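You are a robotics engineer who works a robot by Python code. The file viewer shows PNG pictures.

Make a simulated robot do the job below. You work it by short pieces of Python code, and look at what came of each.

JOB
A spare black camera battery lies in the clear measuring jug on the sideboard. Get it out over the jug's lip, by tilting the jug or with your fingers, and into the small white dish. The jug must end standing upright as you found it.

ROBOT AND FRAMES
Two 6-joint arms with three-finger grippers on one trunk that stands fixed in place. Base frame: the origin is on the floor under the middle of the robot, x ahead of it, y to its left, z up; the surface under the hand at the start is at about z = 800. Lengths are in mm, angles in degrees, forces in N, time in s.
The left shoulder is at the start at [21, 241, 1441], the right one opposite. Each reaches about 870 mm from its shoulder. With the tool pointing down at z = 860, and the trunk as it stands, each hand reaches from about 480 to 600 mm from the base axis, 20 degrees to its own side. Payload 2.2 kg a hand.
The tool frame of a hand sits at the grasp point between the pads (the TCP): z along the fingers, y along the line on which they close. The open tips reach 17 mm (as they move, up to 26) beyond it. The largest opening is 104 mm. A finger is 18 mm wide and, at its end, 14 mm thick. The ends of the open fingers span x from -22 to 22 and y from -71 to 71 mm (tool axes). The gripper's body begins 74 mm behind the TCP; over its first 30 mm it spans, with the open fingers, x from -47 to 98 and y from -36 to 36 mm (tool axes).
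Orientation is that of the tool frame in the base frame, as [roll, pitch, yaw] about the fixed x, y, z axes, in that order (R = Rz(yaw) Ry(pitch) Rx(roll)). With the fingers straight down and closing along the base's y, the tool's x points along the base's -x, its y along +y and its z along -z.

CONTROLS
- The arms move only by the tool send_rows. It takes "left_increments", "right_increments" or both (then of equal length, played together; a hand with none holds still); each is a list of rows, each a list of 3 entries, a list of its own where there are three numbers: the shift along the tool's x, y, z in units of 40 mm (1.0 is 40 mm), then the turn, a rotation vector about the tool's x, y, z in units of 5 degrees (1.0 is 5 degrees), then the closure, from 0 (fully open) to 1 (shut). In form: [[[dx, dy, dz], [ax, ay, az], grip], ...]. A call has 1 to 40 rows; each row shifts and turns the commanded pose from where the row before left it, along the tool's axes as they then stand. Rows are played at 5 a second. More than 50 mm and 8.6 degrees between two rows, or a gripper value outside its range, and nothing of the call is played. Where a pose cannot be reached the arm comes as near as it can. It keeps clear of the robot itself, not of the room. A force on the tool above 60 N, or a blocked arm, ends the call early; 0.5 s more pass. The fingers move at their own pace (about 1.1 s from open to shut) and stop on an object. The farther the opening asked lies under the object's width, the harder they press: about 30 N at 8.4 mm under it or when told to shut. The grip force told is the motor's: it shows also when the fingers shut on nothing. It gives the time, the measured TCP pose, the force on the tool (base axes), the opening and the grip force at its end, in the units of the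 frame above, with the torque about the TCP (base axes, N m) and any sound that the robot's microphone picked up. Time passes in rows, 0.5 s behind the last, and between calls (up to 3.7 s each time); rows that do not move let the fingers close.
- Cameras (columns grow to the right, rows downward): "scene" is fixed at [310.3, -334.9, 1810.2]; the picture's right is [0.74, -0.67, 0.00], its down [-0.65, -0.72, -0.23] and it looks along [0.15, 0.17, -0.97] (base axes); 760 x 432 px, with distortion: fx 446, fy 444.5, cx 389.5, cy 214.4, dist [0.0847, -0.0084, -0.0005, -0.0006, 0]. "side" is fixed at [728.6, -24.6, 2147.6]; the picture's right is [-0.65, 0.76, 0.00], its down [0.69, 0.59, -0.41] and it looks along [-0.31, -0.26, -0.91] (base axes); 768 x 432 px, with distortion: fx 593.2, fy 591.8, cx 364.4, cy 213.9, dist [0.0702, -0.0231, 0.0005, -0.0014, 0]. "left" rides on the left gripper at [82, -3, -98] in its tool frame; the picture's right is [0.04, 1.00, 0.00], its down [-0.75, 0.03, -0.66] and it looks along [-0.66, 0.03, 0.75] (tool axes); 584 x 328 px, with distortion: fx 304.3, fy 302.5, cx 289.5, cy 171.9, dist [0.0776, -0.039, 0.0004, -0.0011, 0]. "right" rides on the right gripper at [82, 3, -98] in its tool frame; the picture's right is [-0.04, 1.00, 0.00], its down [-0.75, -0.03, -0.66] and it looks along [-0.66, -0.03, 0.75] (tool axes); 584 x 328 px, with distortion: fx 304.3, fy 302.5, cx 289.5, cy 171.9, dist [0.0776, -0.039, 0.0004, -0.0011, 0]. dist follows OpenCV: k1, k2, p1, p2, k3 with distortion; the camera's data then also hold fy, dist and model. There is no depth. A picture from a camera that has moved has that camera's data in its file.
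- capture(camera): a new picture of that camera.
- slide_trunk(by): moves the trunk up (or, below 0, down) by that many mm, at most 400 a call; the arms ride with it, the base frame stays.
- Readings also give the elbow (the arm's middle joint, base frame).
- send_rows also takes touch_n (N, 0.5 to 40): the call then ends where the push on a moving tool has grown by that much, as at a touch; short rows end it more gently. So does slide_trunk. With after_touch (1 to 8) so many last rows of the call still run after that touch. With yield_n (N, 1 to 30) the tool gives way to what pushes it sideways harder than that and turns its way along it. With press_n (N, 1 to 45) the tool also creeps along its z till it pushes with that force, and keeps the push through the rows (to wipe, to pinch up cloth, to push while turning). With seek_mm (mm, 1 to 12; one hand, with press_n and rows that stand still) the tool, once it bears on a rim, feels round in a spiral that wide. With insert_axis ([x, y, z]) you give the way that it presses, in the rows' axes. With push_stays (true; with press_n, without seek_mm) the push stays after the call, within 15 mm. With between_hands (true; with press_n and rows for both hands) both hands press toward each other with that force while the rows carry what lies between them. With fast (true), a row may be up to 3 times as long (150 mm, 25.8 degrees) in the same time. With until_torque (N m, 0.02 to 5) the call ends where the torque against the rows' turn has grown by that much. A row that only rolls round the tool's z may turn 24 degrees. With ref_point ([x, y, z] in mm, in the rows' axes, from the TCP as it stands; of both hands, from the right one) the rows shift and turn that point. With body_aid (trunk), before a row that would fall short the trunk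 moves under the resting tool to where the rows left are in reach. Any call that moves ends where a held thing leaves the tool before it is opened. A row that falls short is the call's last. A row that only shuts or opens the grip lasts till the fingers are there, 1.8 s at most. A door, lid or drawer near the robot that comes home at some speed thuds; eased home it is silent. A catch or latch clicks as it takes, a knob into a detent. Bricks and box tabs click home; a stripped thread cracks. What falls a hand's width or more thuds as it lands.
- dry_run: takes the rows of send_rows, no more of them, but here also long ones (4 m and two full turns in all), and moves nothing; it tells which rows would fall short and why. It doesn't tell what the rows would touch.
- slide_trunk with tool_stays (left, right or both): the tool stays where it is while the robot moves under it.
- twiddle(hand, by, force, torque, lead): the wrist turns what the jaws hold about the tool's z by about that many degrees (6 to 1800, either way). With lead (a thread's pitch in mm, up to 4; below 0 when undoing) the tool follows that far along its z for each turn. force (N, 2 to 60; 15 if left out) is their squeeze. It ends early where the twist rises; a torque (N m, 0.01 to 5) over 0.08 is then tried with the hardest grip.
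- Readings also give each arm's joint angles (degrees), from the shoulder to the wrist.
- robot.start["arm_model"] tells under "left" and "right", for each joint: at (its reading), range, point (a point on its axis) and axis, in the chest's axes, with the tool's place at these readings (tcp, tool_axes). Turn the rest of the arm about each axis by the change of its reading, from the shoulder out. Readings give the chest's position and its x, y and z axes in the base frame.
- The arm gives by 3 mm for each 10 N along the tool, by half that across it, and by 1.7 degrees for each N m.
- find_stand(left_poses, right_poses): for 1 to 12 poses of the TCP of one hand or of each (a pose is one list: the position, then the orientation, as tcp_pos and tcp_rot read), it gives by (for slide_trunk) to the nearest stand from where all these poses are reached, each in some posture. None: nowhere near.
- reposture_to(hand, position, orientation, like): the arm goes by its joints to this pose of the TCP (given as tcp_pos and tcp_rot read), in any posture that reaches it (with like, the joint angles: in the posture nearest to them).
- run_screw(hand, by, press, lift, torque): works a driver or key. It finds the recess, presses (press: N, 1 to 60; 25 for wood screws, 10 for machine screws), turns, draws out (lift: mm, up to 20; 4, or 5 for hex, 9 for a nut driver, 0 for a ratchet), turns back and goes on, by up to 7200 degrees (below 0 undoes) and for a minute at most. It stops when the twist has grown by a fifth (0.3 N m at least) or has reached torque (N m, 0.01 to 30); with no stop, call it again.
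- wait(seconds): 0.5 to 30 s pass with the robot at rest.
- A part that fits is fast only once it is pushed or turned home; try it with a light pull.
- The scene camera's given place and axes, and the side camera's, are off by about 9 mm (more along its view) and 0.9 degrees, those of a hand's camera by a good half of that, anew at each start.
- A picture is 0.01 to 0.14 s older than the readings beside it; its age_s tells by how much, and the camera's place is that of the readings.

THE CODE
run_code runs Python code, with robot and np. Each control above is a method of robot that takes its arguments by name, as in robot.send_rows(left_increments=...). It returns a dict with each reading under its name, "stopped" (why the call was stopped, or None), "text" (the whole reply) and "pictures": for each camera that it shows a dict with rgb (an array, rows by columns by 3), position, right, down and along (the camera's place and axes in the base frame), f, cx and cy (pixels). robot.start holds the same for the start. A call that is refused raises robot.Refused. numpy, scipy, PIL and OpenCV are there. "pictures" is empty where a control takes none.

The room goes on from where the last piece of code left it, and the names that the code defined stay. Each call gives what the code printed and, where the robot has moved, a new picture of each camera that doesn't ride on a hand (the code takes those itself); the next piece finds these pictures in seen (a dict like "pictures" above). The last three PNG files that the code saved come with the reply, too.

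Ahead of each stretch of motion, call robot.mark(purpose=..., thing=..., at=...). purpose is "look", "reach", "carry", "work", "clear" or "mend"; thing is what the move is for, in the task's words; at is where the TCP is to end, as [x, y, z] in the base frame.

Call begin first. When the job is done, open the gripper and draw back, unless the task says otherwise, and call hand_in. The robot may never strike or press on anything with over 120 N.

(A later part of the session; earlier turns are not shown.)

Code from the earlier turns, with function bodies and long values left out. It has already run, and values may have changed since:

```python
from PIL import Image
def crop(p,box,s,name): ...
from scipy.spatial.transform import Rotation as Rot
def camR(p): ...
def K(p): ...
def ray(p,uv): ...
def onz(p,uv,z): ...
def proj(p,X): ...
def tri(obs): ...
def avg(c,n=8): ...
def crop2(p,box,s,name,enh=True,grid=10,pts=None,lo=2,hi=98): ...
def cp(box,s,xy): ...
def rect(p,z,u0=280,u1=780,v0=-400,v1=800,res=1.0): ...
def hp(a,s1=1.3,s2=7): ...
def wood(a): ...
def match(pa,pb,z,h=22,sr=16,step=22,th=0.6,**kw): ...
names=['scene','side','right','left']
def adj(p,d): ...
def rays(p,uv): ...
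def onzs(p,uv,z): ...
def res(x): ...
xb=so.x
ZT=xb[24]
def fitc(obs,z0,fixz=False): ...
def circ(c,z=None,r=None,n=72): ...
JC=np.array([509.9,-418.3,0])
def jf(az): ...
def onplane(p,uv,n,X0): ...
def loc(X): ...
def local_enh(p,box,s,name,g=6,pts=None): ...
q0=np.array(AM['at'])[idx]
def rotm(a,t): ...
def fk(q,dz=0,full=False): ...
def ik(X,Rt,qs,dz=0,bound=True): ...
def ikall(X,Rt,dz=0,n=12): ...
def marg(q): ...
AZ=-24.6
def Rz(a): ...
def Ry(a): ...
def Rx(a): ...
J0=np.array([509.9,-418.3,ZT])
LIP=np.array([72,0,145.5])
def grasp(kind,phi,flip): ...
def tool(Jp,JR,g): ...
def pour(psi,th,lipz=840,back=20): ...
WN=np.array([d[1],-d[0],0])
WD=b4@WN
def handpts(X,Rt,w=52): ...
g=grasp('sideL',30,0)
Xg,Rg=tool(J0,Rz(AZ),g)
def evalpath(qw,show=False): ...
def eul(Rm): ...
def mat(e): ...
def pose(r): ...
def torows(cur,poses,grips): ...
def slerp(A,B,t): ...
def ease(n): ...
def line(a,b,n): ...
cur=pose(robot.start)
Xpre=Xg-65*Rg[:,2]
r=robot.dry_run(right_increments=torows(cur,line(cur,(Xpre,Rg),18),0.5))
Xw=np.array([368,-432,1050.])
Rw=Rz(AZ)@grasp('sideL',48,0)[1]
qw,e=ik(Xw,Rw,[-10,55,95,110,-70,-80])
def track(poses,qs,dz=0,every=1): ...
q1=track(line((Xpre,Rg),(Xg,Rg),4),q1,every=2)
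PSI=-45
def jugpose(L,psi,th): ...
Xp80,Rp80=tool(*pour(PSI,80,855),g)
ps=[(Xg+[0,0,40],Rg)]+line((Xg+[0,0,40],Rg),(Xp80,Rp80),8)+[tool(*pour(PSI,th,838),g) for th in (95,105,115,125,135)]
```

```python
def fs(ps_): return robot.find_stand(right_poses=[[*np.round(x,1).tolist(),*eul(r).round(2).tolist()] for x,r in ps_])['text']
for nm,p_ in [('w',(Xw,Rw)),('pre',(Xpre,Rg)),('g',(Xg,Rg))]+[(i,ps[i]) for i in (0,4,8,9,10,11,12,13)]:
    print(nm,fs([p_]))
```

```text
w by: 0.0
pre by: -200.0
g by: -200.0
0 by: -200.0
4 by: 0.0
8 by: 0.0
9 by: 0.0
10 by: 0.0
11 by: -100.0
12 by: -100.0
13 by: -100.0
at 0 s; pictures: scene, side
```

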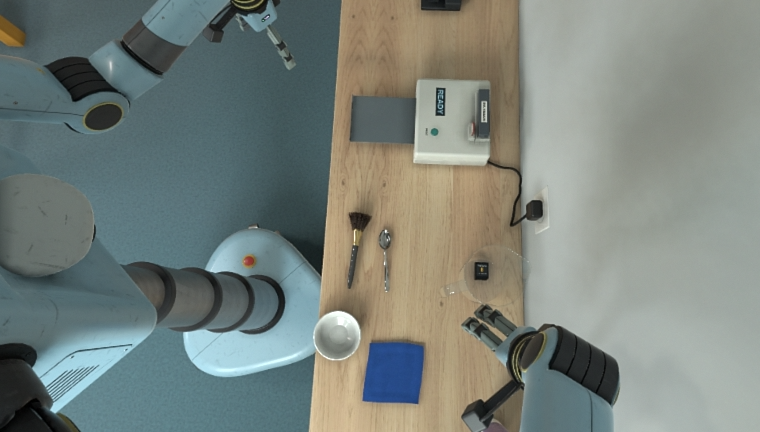

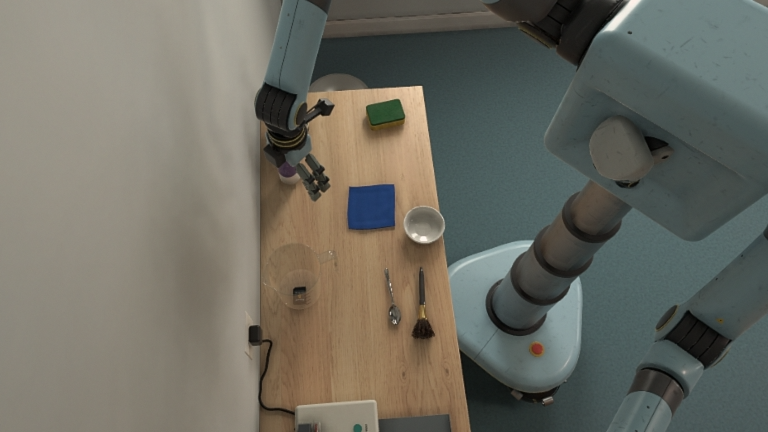

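```python
Rd=mat([180,0,180])
for rr in (400,480,520,560,590,620): print('down',rr,fs([(np.array([rr*.94,-rr*.342,860]),Rd)]),ik(np.array([rr*.94,-rr*.342,860]),Rd,[20,0,60,0,-80,0])[0].round())
for q in ([10,31,47,98,-76,-113],[10,31,47,98,-76,67],[10,31,47,98,-76,0],[10,31,47,98,-50,-113],[10,31,47,40,-76,-113],[10,31,70,98,-76,-113],[10,31,90,98,-76,-113],[10,31,47,0,-50,0]):
    print(q,fs([fk(np.array(q,float))]))
for dzz in range(0,260,30): print(dzz,fs([(Xg+[0,0,dzz],Rg)]),ik(Xg+[0,0,dzz],Rg,[10,31,47,98,-76,-113])[0].round())
```

```text
down 400 by: None [  2. -15.  86. -15. -88.   1.]
down 480 by: None [ 15.  -9.  71.  -9. -86.   3.]
down 520 by: -100.0 [ 22.  -7.  61.  -6. -83.   3.]
down 560 by: -100.0 [ 31.  -5.  48.  -4. -79.   3.]
down 590 by: -200.0 [ 40.  -4.  33.  -3. -72.   3.]
down 620 by: -200.0 [ 51.  -2.  11.  -2. -60.   3.]
[10, 31, 47, 98, -76, -113] by: -200.0
[10, 31, 47, 98, -76, 67] by: -200.0
[10, 31, 47, 98, -76, 0] by: -200.0
[10, 31, 47, 98, -50, -113] by: -200.0
[10, 31, 47, 40, -76, -113] by: -200.0
[10, 31, 70, 98, -76, -113] by: -100.0
[10, 31, 90, 98, -76, -113] by: 0.0
[10, 31, 47, 0, -50, 0] by: -200.0
0 by: -200.0 [  10.   31.   47.   98.  -76. -113.]
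30 by: -200.0 [   6.   34.   57.  100.  -75. -106.]
60 by: -100.0 [   3.   37.   65.  102.  -74. -101.]
90 by: -100.0 [  0.  40.  72. 104. -72. -96.]
120 by: -100.0 [ -2.  44.  78. 106. -71. -91.]
150 by: 0.0 [ -3.  48.  83. 109. -69. -87.]
180 by: 0.0 [ -5.  52.  88. 112. -67. -84.]
210 by: 0.0 [ -6.  57.  92. 116. -65. -81.]
240 by: 0.0 [ -7.  62.  95. 120. -62. -79.]
at 0 s; pictures: scene, side
```

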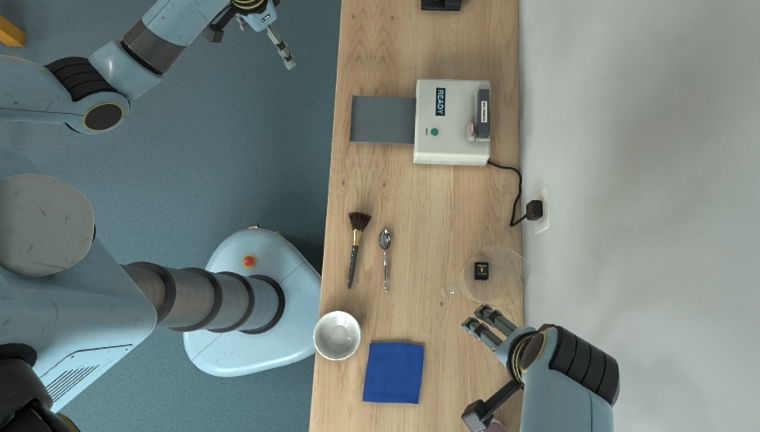

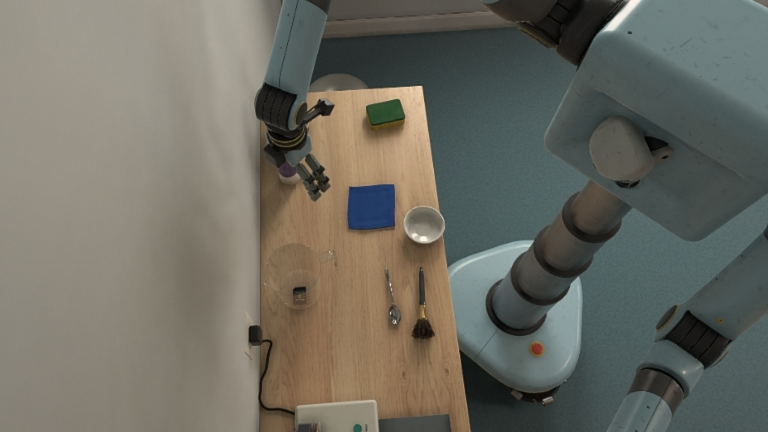

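```python
def show(r):
    print({k:v for k,v in r.items() if k.startswith('right') or k in('stopped','time_s','chest position') or 'sound' in k})
robot.mark(purpose='reach',thing="the measuring jug's handle",at=Xg.round().tolist())
r=robot.reposture_to(hand='right',position=Xw.tolist(),orientation=eul(Rw).tolist(),like=[qw[0],qw[1],0,*qw[2:]])
print(r['text'])
cur=(Xw,Rw)
allp=line(cur,(Xpre,Rg),8)+line((Xpre,Rg),(Xg,Rg),3)+ps
print(robot.dry_run(right_increments=torows(cur,allp,0.7))['text'])
W1=avg('right');crop2(W1,(0,0,584,328),2,'a.png',enh=False,grid=20)
```

```text
time_s: 2.3
left_tcp_pos: [500.3, 242.2, 978.7]
left_tcp_rot: [-180.0, 0.0, -179.8]
left_wrist_force: [0.3, 0.0, 0.0]
left_wrist_torque: [0.01, 0.01, 0.04]
left_gripper_width: 104.2
left_finger_force: 0.0
left_joint angles: [23.9, 0.0, 0.0, 81.1, 0.0, -104.9, 0.1]
left_elbow: [186.3, 242.8, 1135.4]
right_tcp_pos: [369.2, -431.8, 1049.4]
right_tcp_rot: [-179.8, 41.8, -114.6]
right_wrist_force: [-0.4, 1.1, -0.8]
right_wrist_torque: [0.02, -0.02, -0.03]
right_gripper_width: 104.1
right_finger_force: 0.1
right_joint angles: [-19.2, 68.6, 0.0, 95.6, 110.2, -57.1, -79.1]
right_elbow: [6.7, -562.5, 1311.9]
trunk travel left (down, up): [-633.0, 109.0]
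chest position: [1.0, -0.1, 1441.4]
chest axes: [[1.0, 0.0, -0.0027], [0.0, 1.0, 0.0001], [0.0027, -0.0001, 1.0]]
every row is in reach
at 2 s; pictures: scene, side, a.png
```

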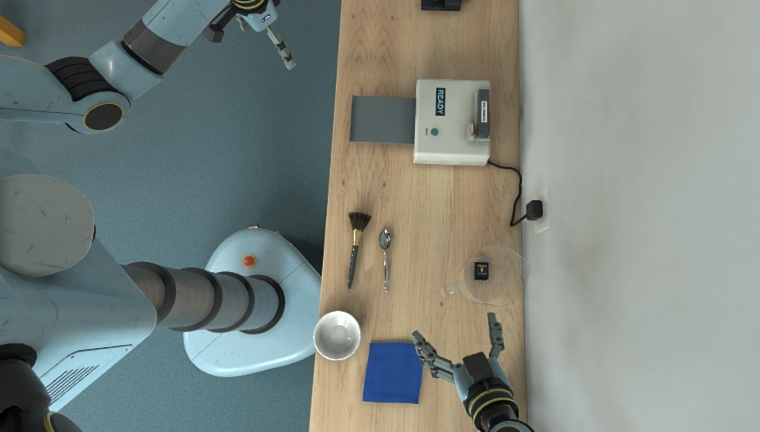

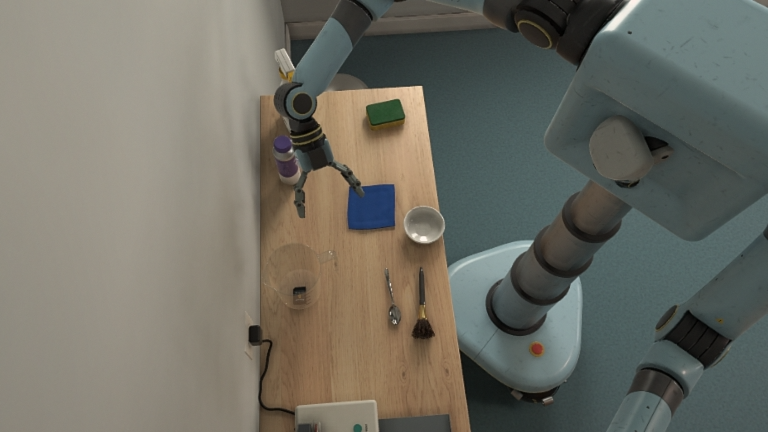

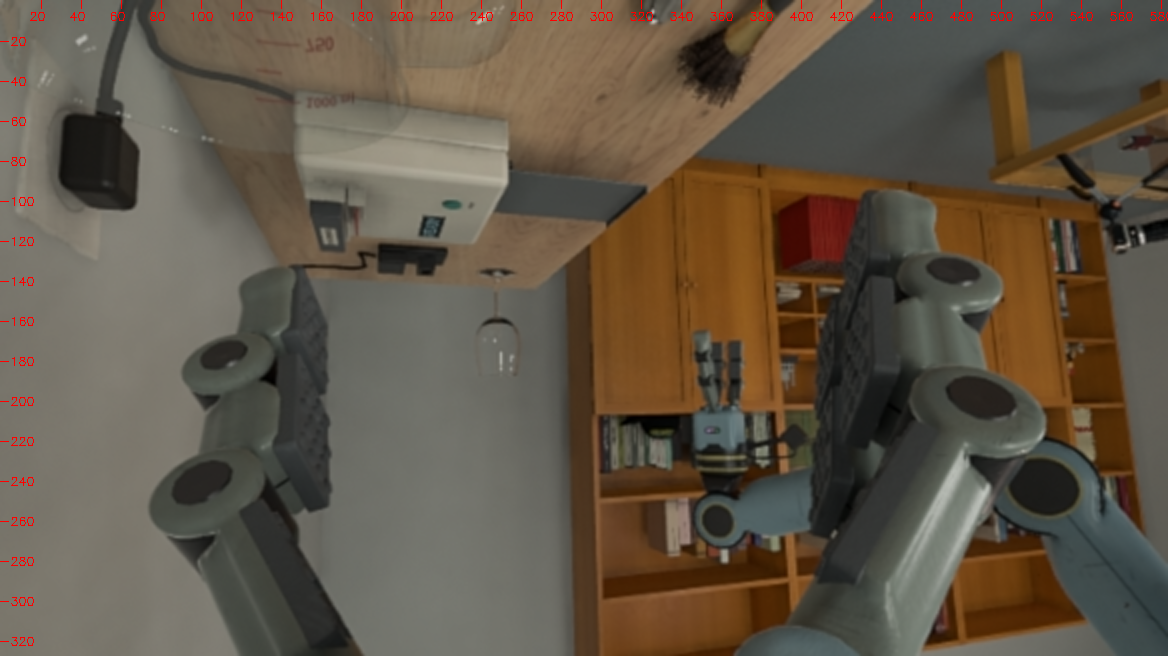

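```python
def cal(c,n=6): 
    i=names.index(c); return adj(avg(c,n),xb[6*i:6*i+6])
D1=cal('side');S1=cal('scene')
crop2(D1,(255,35,365,225),6,'a.png',enh=False)
crop2(S1,(400,300,560,432),6,'b.png',enh=False)
print('base',onz(D1,(290,175),ZT))
for z in (900,930,960,990): print(z,onz(D1,(282,143),z).round(), onz(D1,(283,56),z+100).round())
```

```text
base [ 302.45657728 -649.83739333  793.73253904]
900 [ 284. -678.  900.] [ 141. -795. 1000.]
930 [ 295. -662.  930.] [ 156. -775. 1030.]
960 [ 305. -647.  960.] [ 171. -755. 1060.]
990 [ 316. -631.  990.] [ 186. -735. 1090.]
at 2 s; pictures: a.png, b.png
```

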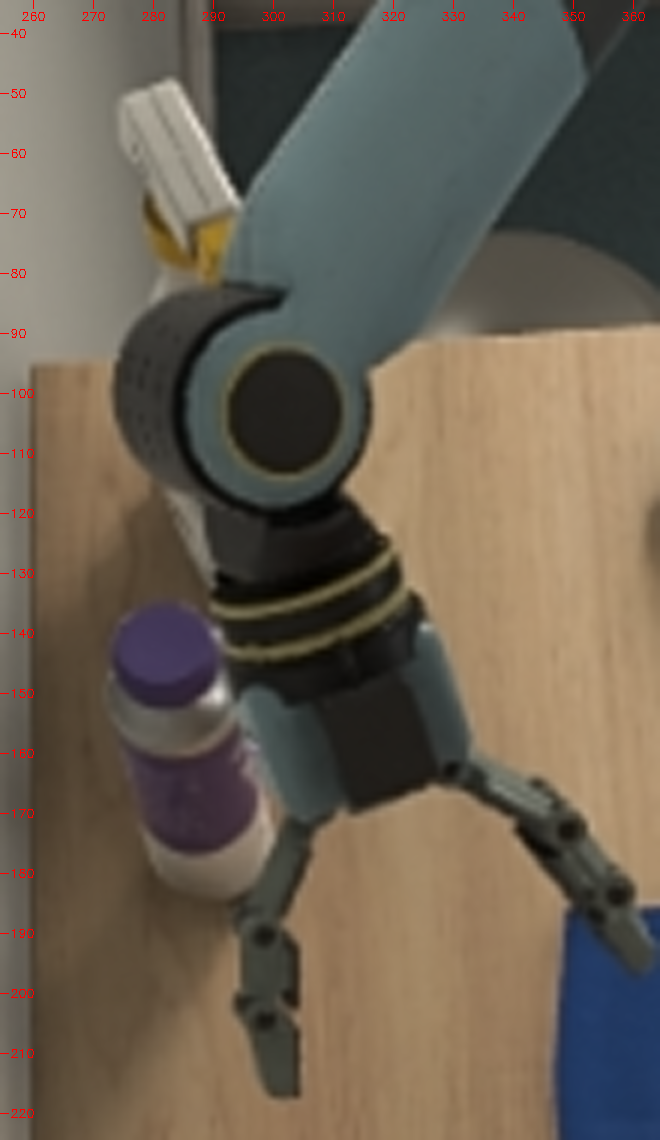

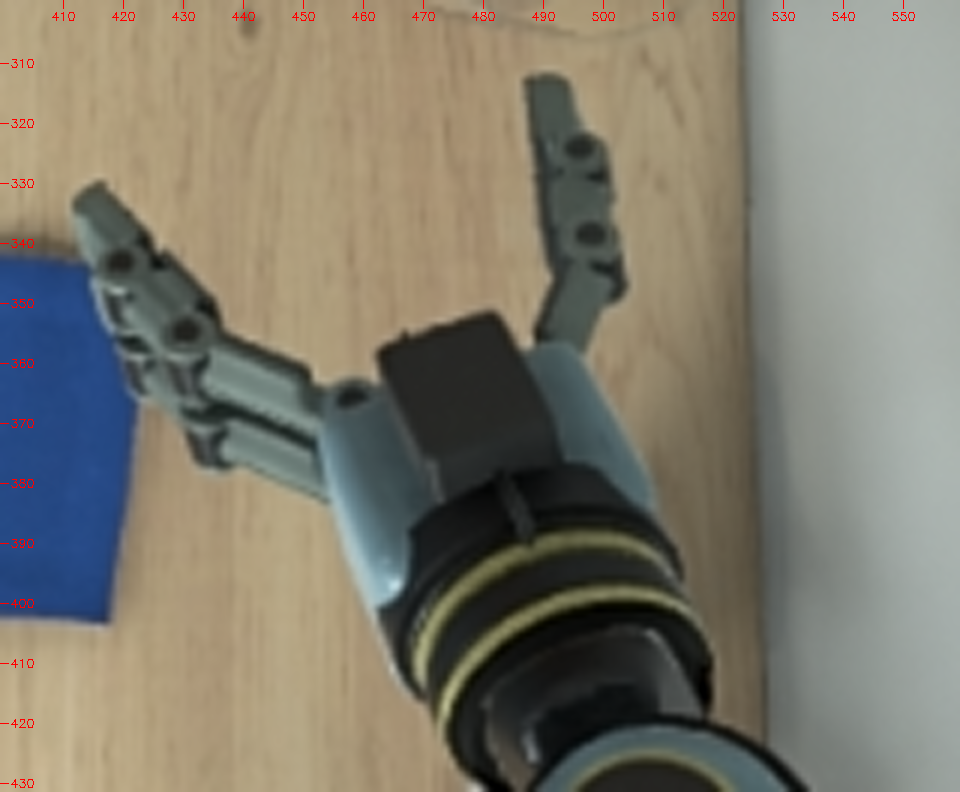

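```python
s_,t_=jf(AZ)
H=J0-97*s_; H[2]=884
Xg=H-5*Rg[:,2]
Rpre=Rz(AZ)@grasp('sideL',37,0)[1]; Xpre=H-52*t_+[0,0,30]
def botclear(p_): return np.hypot(max(np.hypot(p_[0]-303,p_[1]+649)-25,0),max(p_[2]-960,0))
pp=line(cur,(Xpre,Rpre),10)
qs=qw
for x,r_ in pp+line((Xpre,Rpre),(Xg,Rg),4):
    qs,e=ik(x,r_,qs);pt=fk(qs,0,True)[2]
    print(loc(x),'wrist',round(botclear(pt[4])),'fore',round(min(botclear(pt[4]+(pt[2]-pt[4])*k) for k in np.linspace(0,1,8))),'hand',round(min(botclear(h) for h in handpts(x,r_))))
r=robot.send_rows(right_increments=torows(cur,pp,[.15,.3,.45,.6,.72,.72,.72,.72,.72,.72]));show(r);cur=pp[-1]
W2=cal('right');S2=cal('scene');D2=cal('side')
def jugpts(Jp=J0,JR=Rz(AZ)):
    t=np.linspace(0,2*np.pi,72)
    rim_=np.c_[59.6*np.cos(t),59.6*np.sin(t),np.full(72,145.7)];b=np.c_[49.2*np.cos(t),49.2*np.sin(t),np.full(72,1.)]
    h=np.array([(-97,y,z) for y in(-11,11) for z in range(30,125,5)]+[(x,y,136) for y in (-11,11) for x in range(-90,-58,5)]+[LIP])
    return [(Jp+rim_@JR.T,(255,0,0)),(Jp+b@JR.T,(255,0,0)),(Jp+h@JR.T,(0,0,255))]
crop2(W2,(0,0,584,328),2,'a.png',enh=False,grid=20,pts=jugpts())
crop2(W2,(170,0,400,220),5,'b.png',enh=True,grid=10)
crop2(S2,(410,235,540,370),7,'c.png',enh=False,pts=jugpts())
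```

```text
[-122.6, -71.0, 1046.2] wrist 251 fore 251 hand 108
[-120.6, -69.5, 1035.9] wrist 239 fore 239 hand 101
[-117.6, -67.3, 1020.6] wrist 220 fore 220 hand 92
[-114.1, -64.7, 1002.1] wrist 198 fore 198 hand 77
[-110.2, -61.8, 982.0] wrist 174 fore 174 hand 66
[-106.3, -58.9, 961.9] wrist 150 fore 150 hand 64
[-102.7, -56.2, 943.4] wrist 129 fore 129 hand 67
[-99.7, -54.0, 928.1] wrist 111 fore 111 hand 70
[-97.7, -52.5, 917.8] wrist 100 fore 100 hand 72
[-97.0, -52.0, 914.0] wrist 96 fore 96 hand 73
[-97.0, -44.6, 909.7] wrist 92 fore 92 hand 80
[-97.0, -28.2, 900.2] wrist 87 fore 87 hand 97
[-97.0, -11.8, 890.8] wrist 87 fore 87 hand 114
[-97.0, -4.3, 886.5] wrist 89 fore 89 hand 121
{'stopped': None, 'time_s': 4.7, 'right_tcp_pos': [399.2, -425.0, 913.2], 'right_tcp_rot': [-180.0, 53.0, -114.5], 'right_wrist_force': [0.3, 0.4, -1.0], 'right_wrist_torque': [0.01, 0.04, 0.05], 'right_gripper_width': 29.2, 'right_finger_force': 0.0, 'right_joint angles': [3.8, 39.0, 0.0, 58.1, 97.8, -74.8, -105.0], 'right_elbow': [65.9, -456.5, 1177.6], "right joints allow a turn about the tool's z of": [270.0, -60.0], 'chest position': [1.1, -0.2, 1441.4]}
at 5 s; pictures: scene, side, a.png, b.png, c.png
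```

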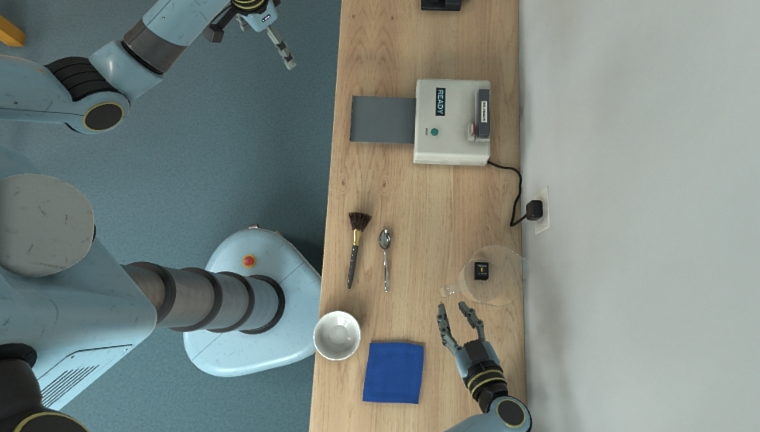

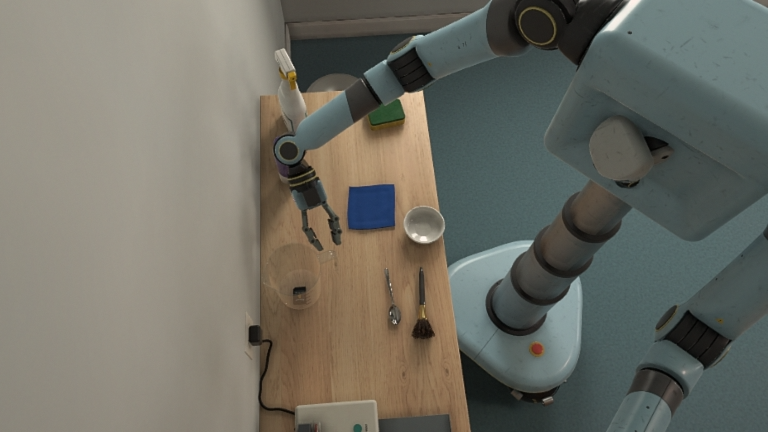

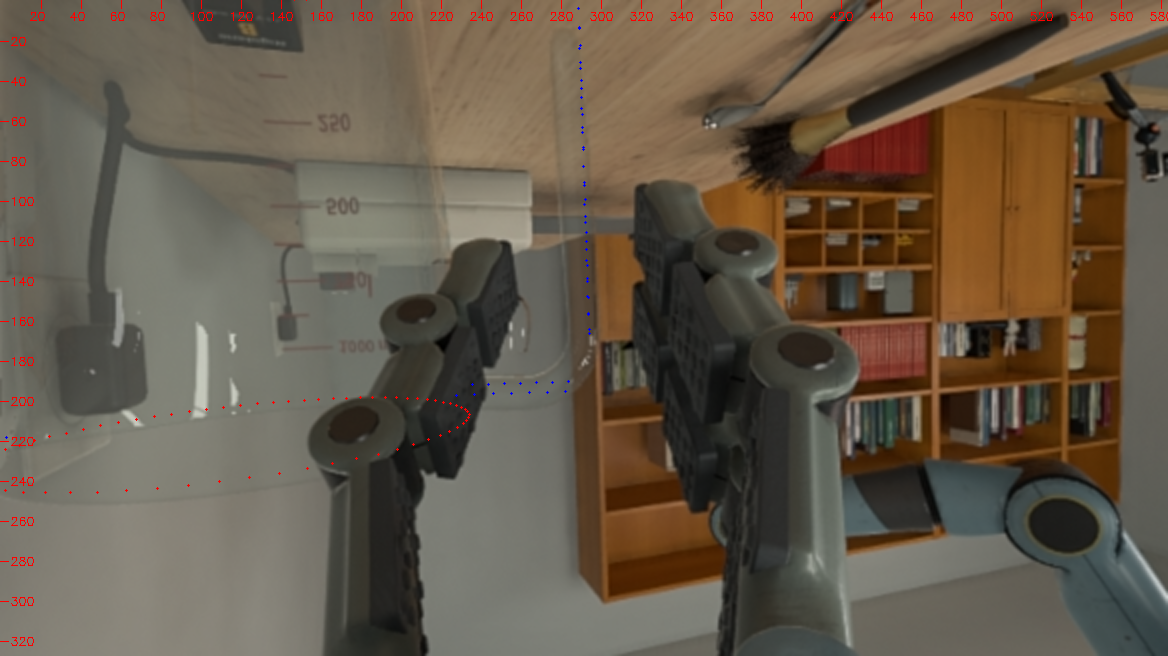

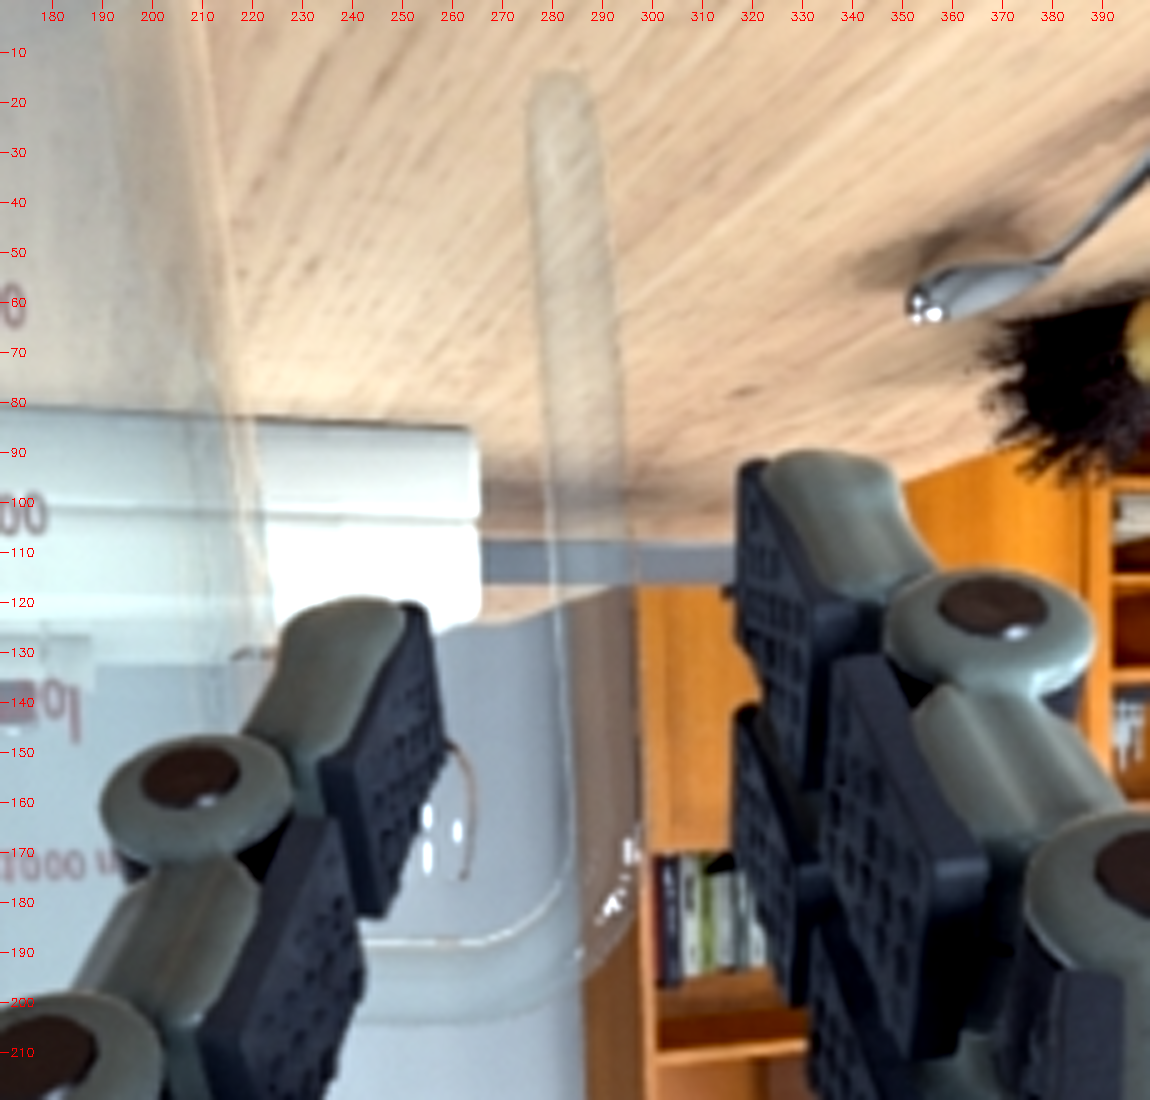

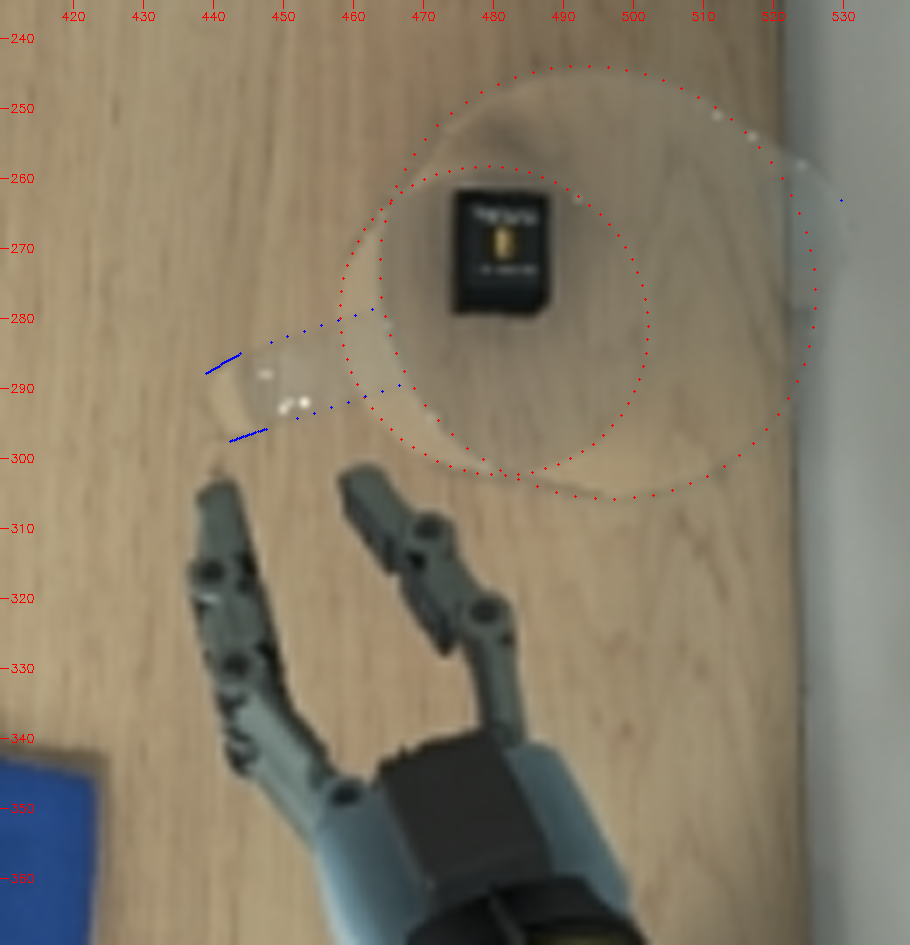

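```python
Xm,Rm=pose(r)
for p_ in [(9,-14.6,26),(-9,-14.6,26),(22,14.6,26),(4,14.6,26),(-4,14.6,26),(-22,14.6,26)]:
    print(p_,proj(W2,Xm+Rm@np.array(p_))[0].round(1))
for uv in [(275,22),(289,22),(279,90),(294.5,90),(283,150),(298,150),(282,14),(250,188),(250,204),(222,100)]:
    print(uv,loc(onplane(W2,uv,t_,JC-6*t_)))
print(loc(Xm),loc(cur[0]))
```

```text
(9, -14.6, 26) [262.3 118.9]
(-9, -14.6, 26) [265.9 150.3]
(22, 14.6, 26) [327.5  89.9]
(4, 14.6, 26) [325.7 126. ]
(-4, 14.6, 26) [325.1 140.1]
(-22, 14.6, 26) [323.7 168.4]
(275, 22) [-89.2, -6.0, 835.4]
(289, 22) [-96.8, -6.0, 835.7]
(279, 90) [-90.0, -6.0, 871.4]
(294.5, 90) [-98.6, -6.0, 871.7]
(283, 150) [-91.1, -6.0, 904.7]
(298, 150) [-99.5, -6.0, 904.9]
(282, 14) [-93.2, -6.0, 831.4]
(250, 188) [-71.6, -6.0, 925.7]
(250, 204) [-71.2, -6.0, 934.9]
(222, 100) [-58.2, -6.0, 875.8]
[-97.9, -52.2, 913.2] [-97.0, -52.0, 914.0]
at 5 s; pictures: none, as the robot has not moved
```

```python
Rg=Rz(AZ)@Ry(-1.8)@grasp('sideL',30,0)[1]
H=J0-97.7*s_;H[2]=885
Xg=H-5*Rg[:,2]
pp=line(cur,(Xg,Rg),7)+[(Xg,Rg)]*5
r=robot.send_rows(right_increments=torows(cur,pp,[.72]*7+[.8,.88,1,1,1]));show(r);cur=pp[-1];r_grip=r
W3=cal('right');S3=cal('scene')
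crop2(W3,(0,0,584,328),2,'a.png',enh=False,grid=20,pts=jugpts())
crop2(S3,(410,235,540,370),7,'c.png',enh=False,pts=jugpts())
```

```text
{'stopped': None, 'time_s': 8.9, 'right_tcp_pos': [417.8, -381.2, 887.0], 'right_tcp_rot': [-177.5, 60.0, -112.3], 'right_wrist_force': [-0.5, 0.4, 1.0], 'right_mean force': [0.02, 0.07, 0.1], 'right_wrist_torque': [0.08, 0.13, -0.03], 'right_gripper_width': 9.5, 'right_finger_force': 29.8, 'right_joint angles': [9.5, 31.8, 0.0, 47.3, 99.0, -75.8, -114.3], 'right_elbow': [98.7, -419.3, 1158.6], "right joints allow a turn about the tool's z of": [280.0, -50.0], 'chest position': [1.2, -0.3, 1441.4]}
at 9 s; pictures: scene, side, a.png, c.png
```

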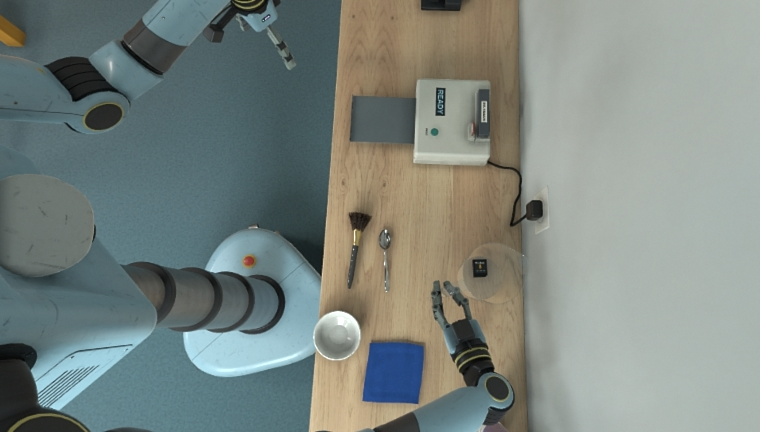

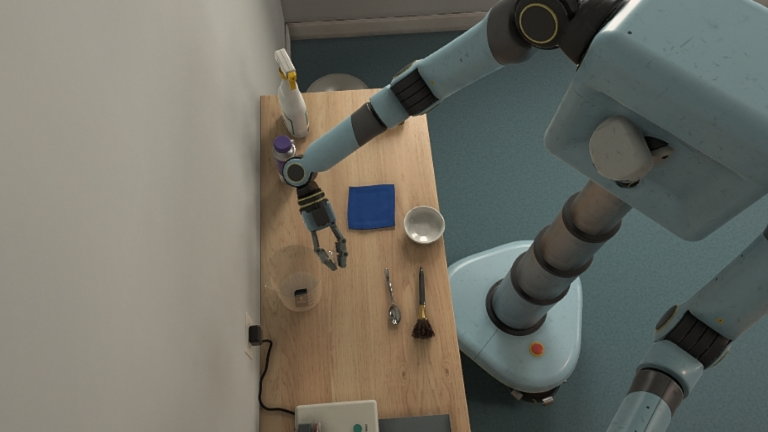

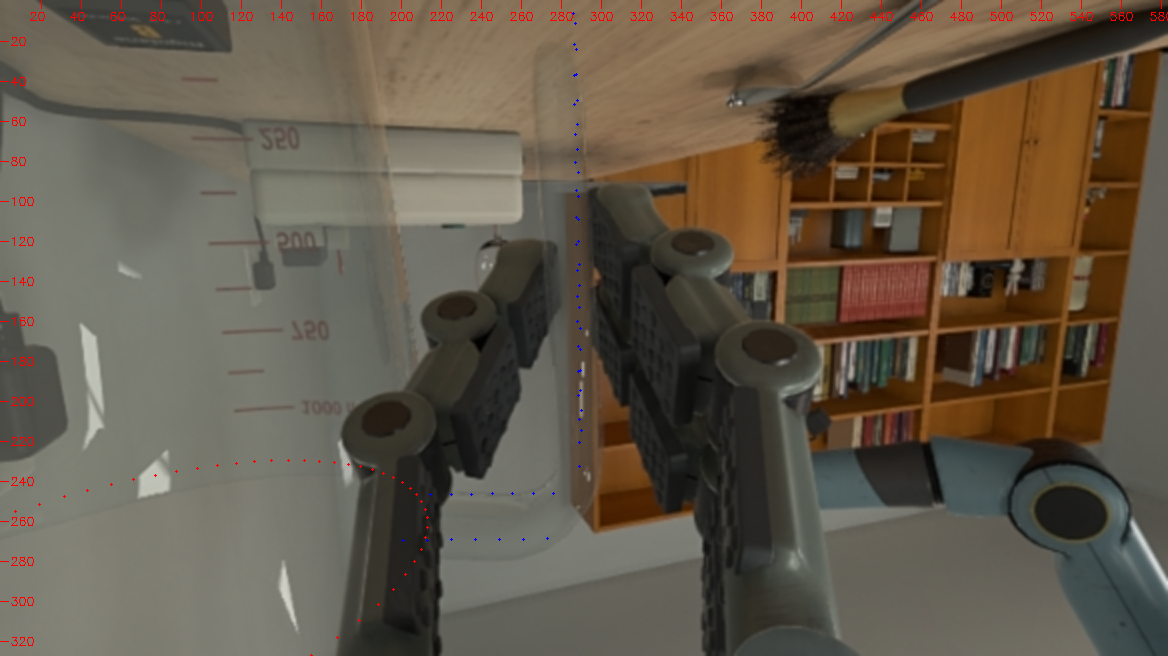

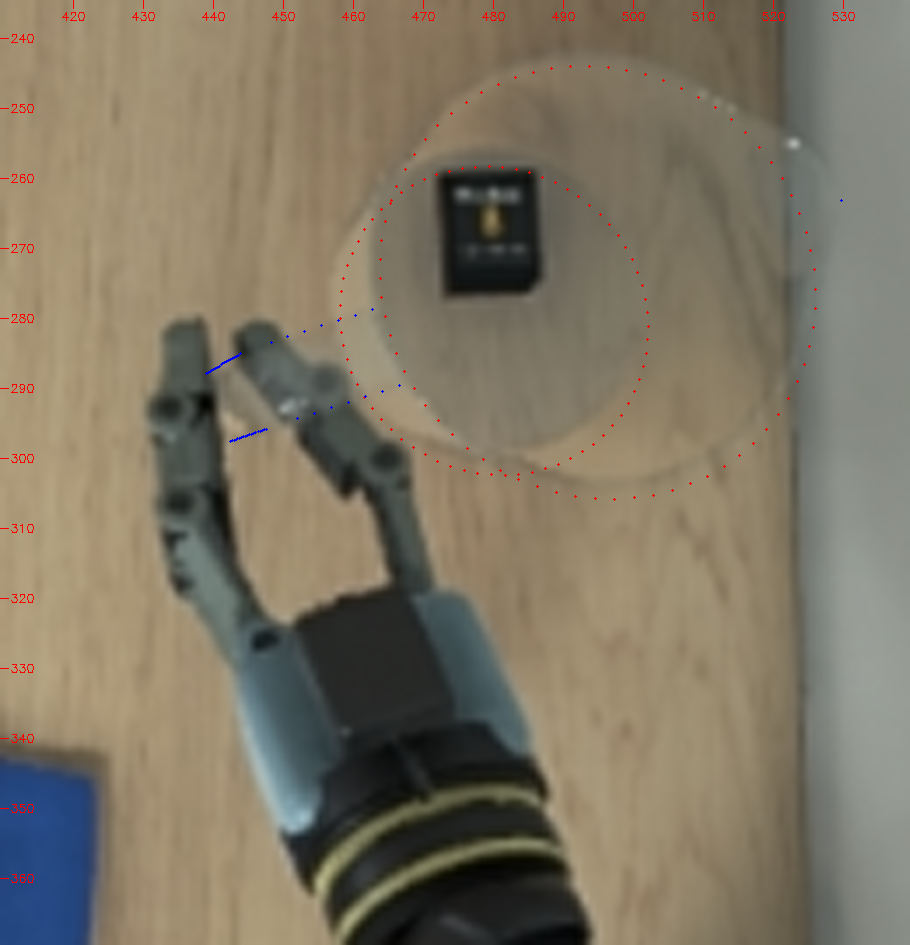

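```python
g=(Rz(AZ).T@(Xg-J0),Rz(AZ).T@Rg)
robot.mark(purpose='carry',thing='the measuring jug',at=tool(*pour(PSI,85,850),g)[0].round().tolist())
pp=line(cur,(Xg+np.array([0,0,30.])-4*s_,Rg),5)
r=robot.send_rows(right_increments=torows(cur,pp,1));show(r);cur=pp[-1]
W4=cal('right');S4=cal('scene');D4=cal('side')
Image.fromarray(np.vstack([W3['rgb'],W4['rgb']])).resize((1168,1312),Image.BICUBIC).save('a.png')
def jugfrom(c): 
    JR=c[1]@g[1].T; return c[0]-JR@g[0],JR
crop2(S4,(410,235,540,370),7,'b.png',enh=False,pts=jugpts(*jugfrom(cur)))
crop2(D4,(250,210,360,320),8,'c.png',enh=False,pts=jugpts(*jugfrom(cur)))
```

```text
{'stopped': None, 'time_s': 10.3, 'right_tcp_pos': [415.1, -379.8, 918.2], 'right_tcp_rot': [-176.9, 60.2, -111.8], 'right_wrist_force': [-0.4, 0.3, -1.3], 'right_wrist_torque': [0.01, 0.16, -0.01], 'right_gripper_width': 9.5, 'right_finger_force': 29.5, 'right_joint angles': [4.2, 34.8, 0.0, 58.7, 101.5, -73.9, -107.7], 'right_elbow': [70.3, -437.7, 1159.9], "right joints allow a turn about the tool's z of": [280.0, -60.0], 'chest position': [1.3, -0.3, 1441.4]}
at 10 s; pictures: scene, side, a.png, b.png, c.png
```

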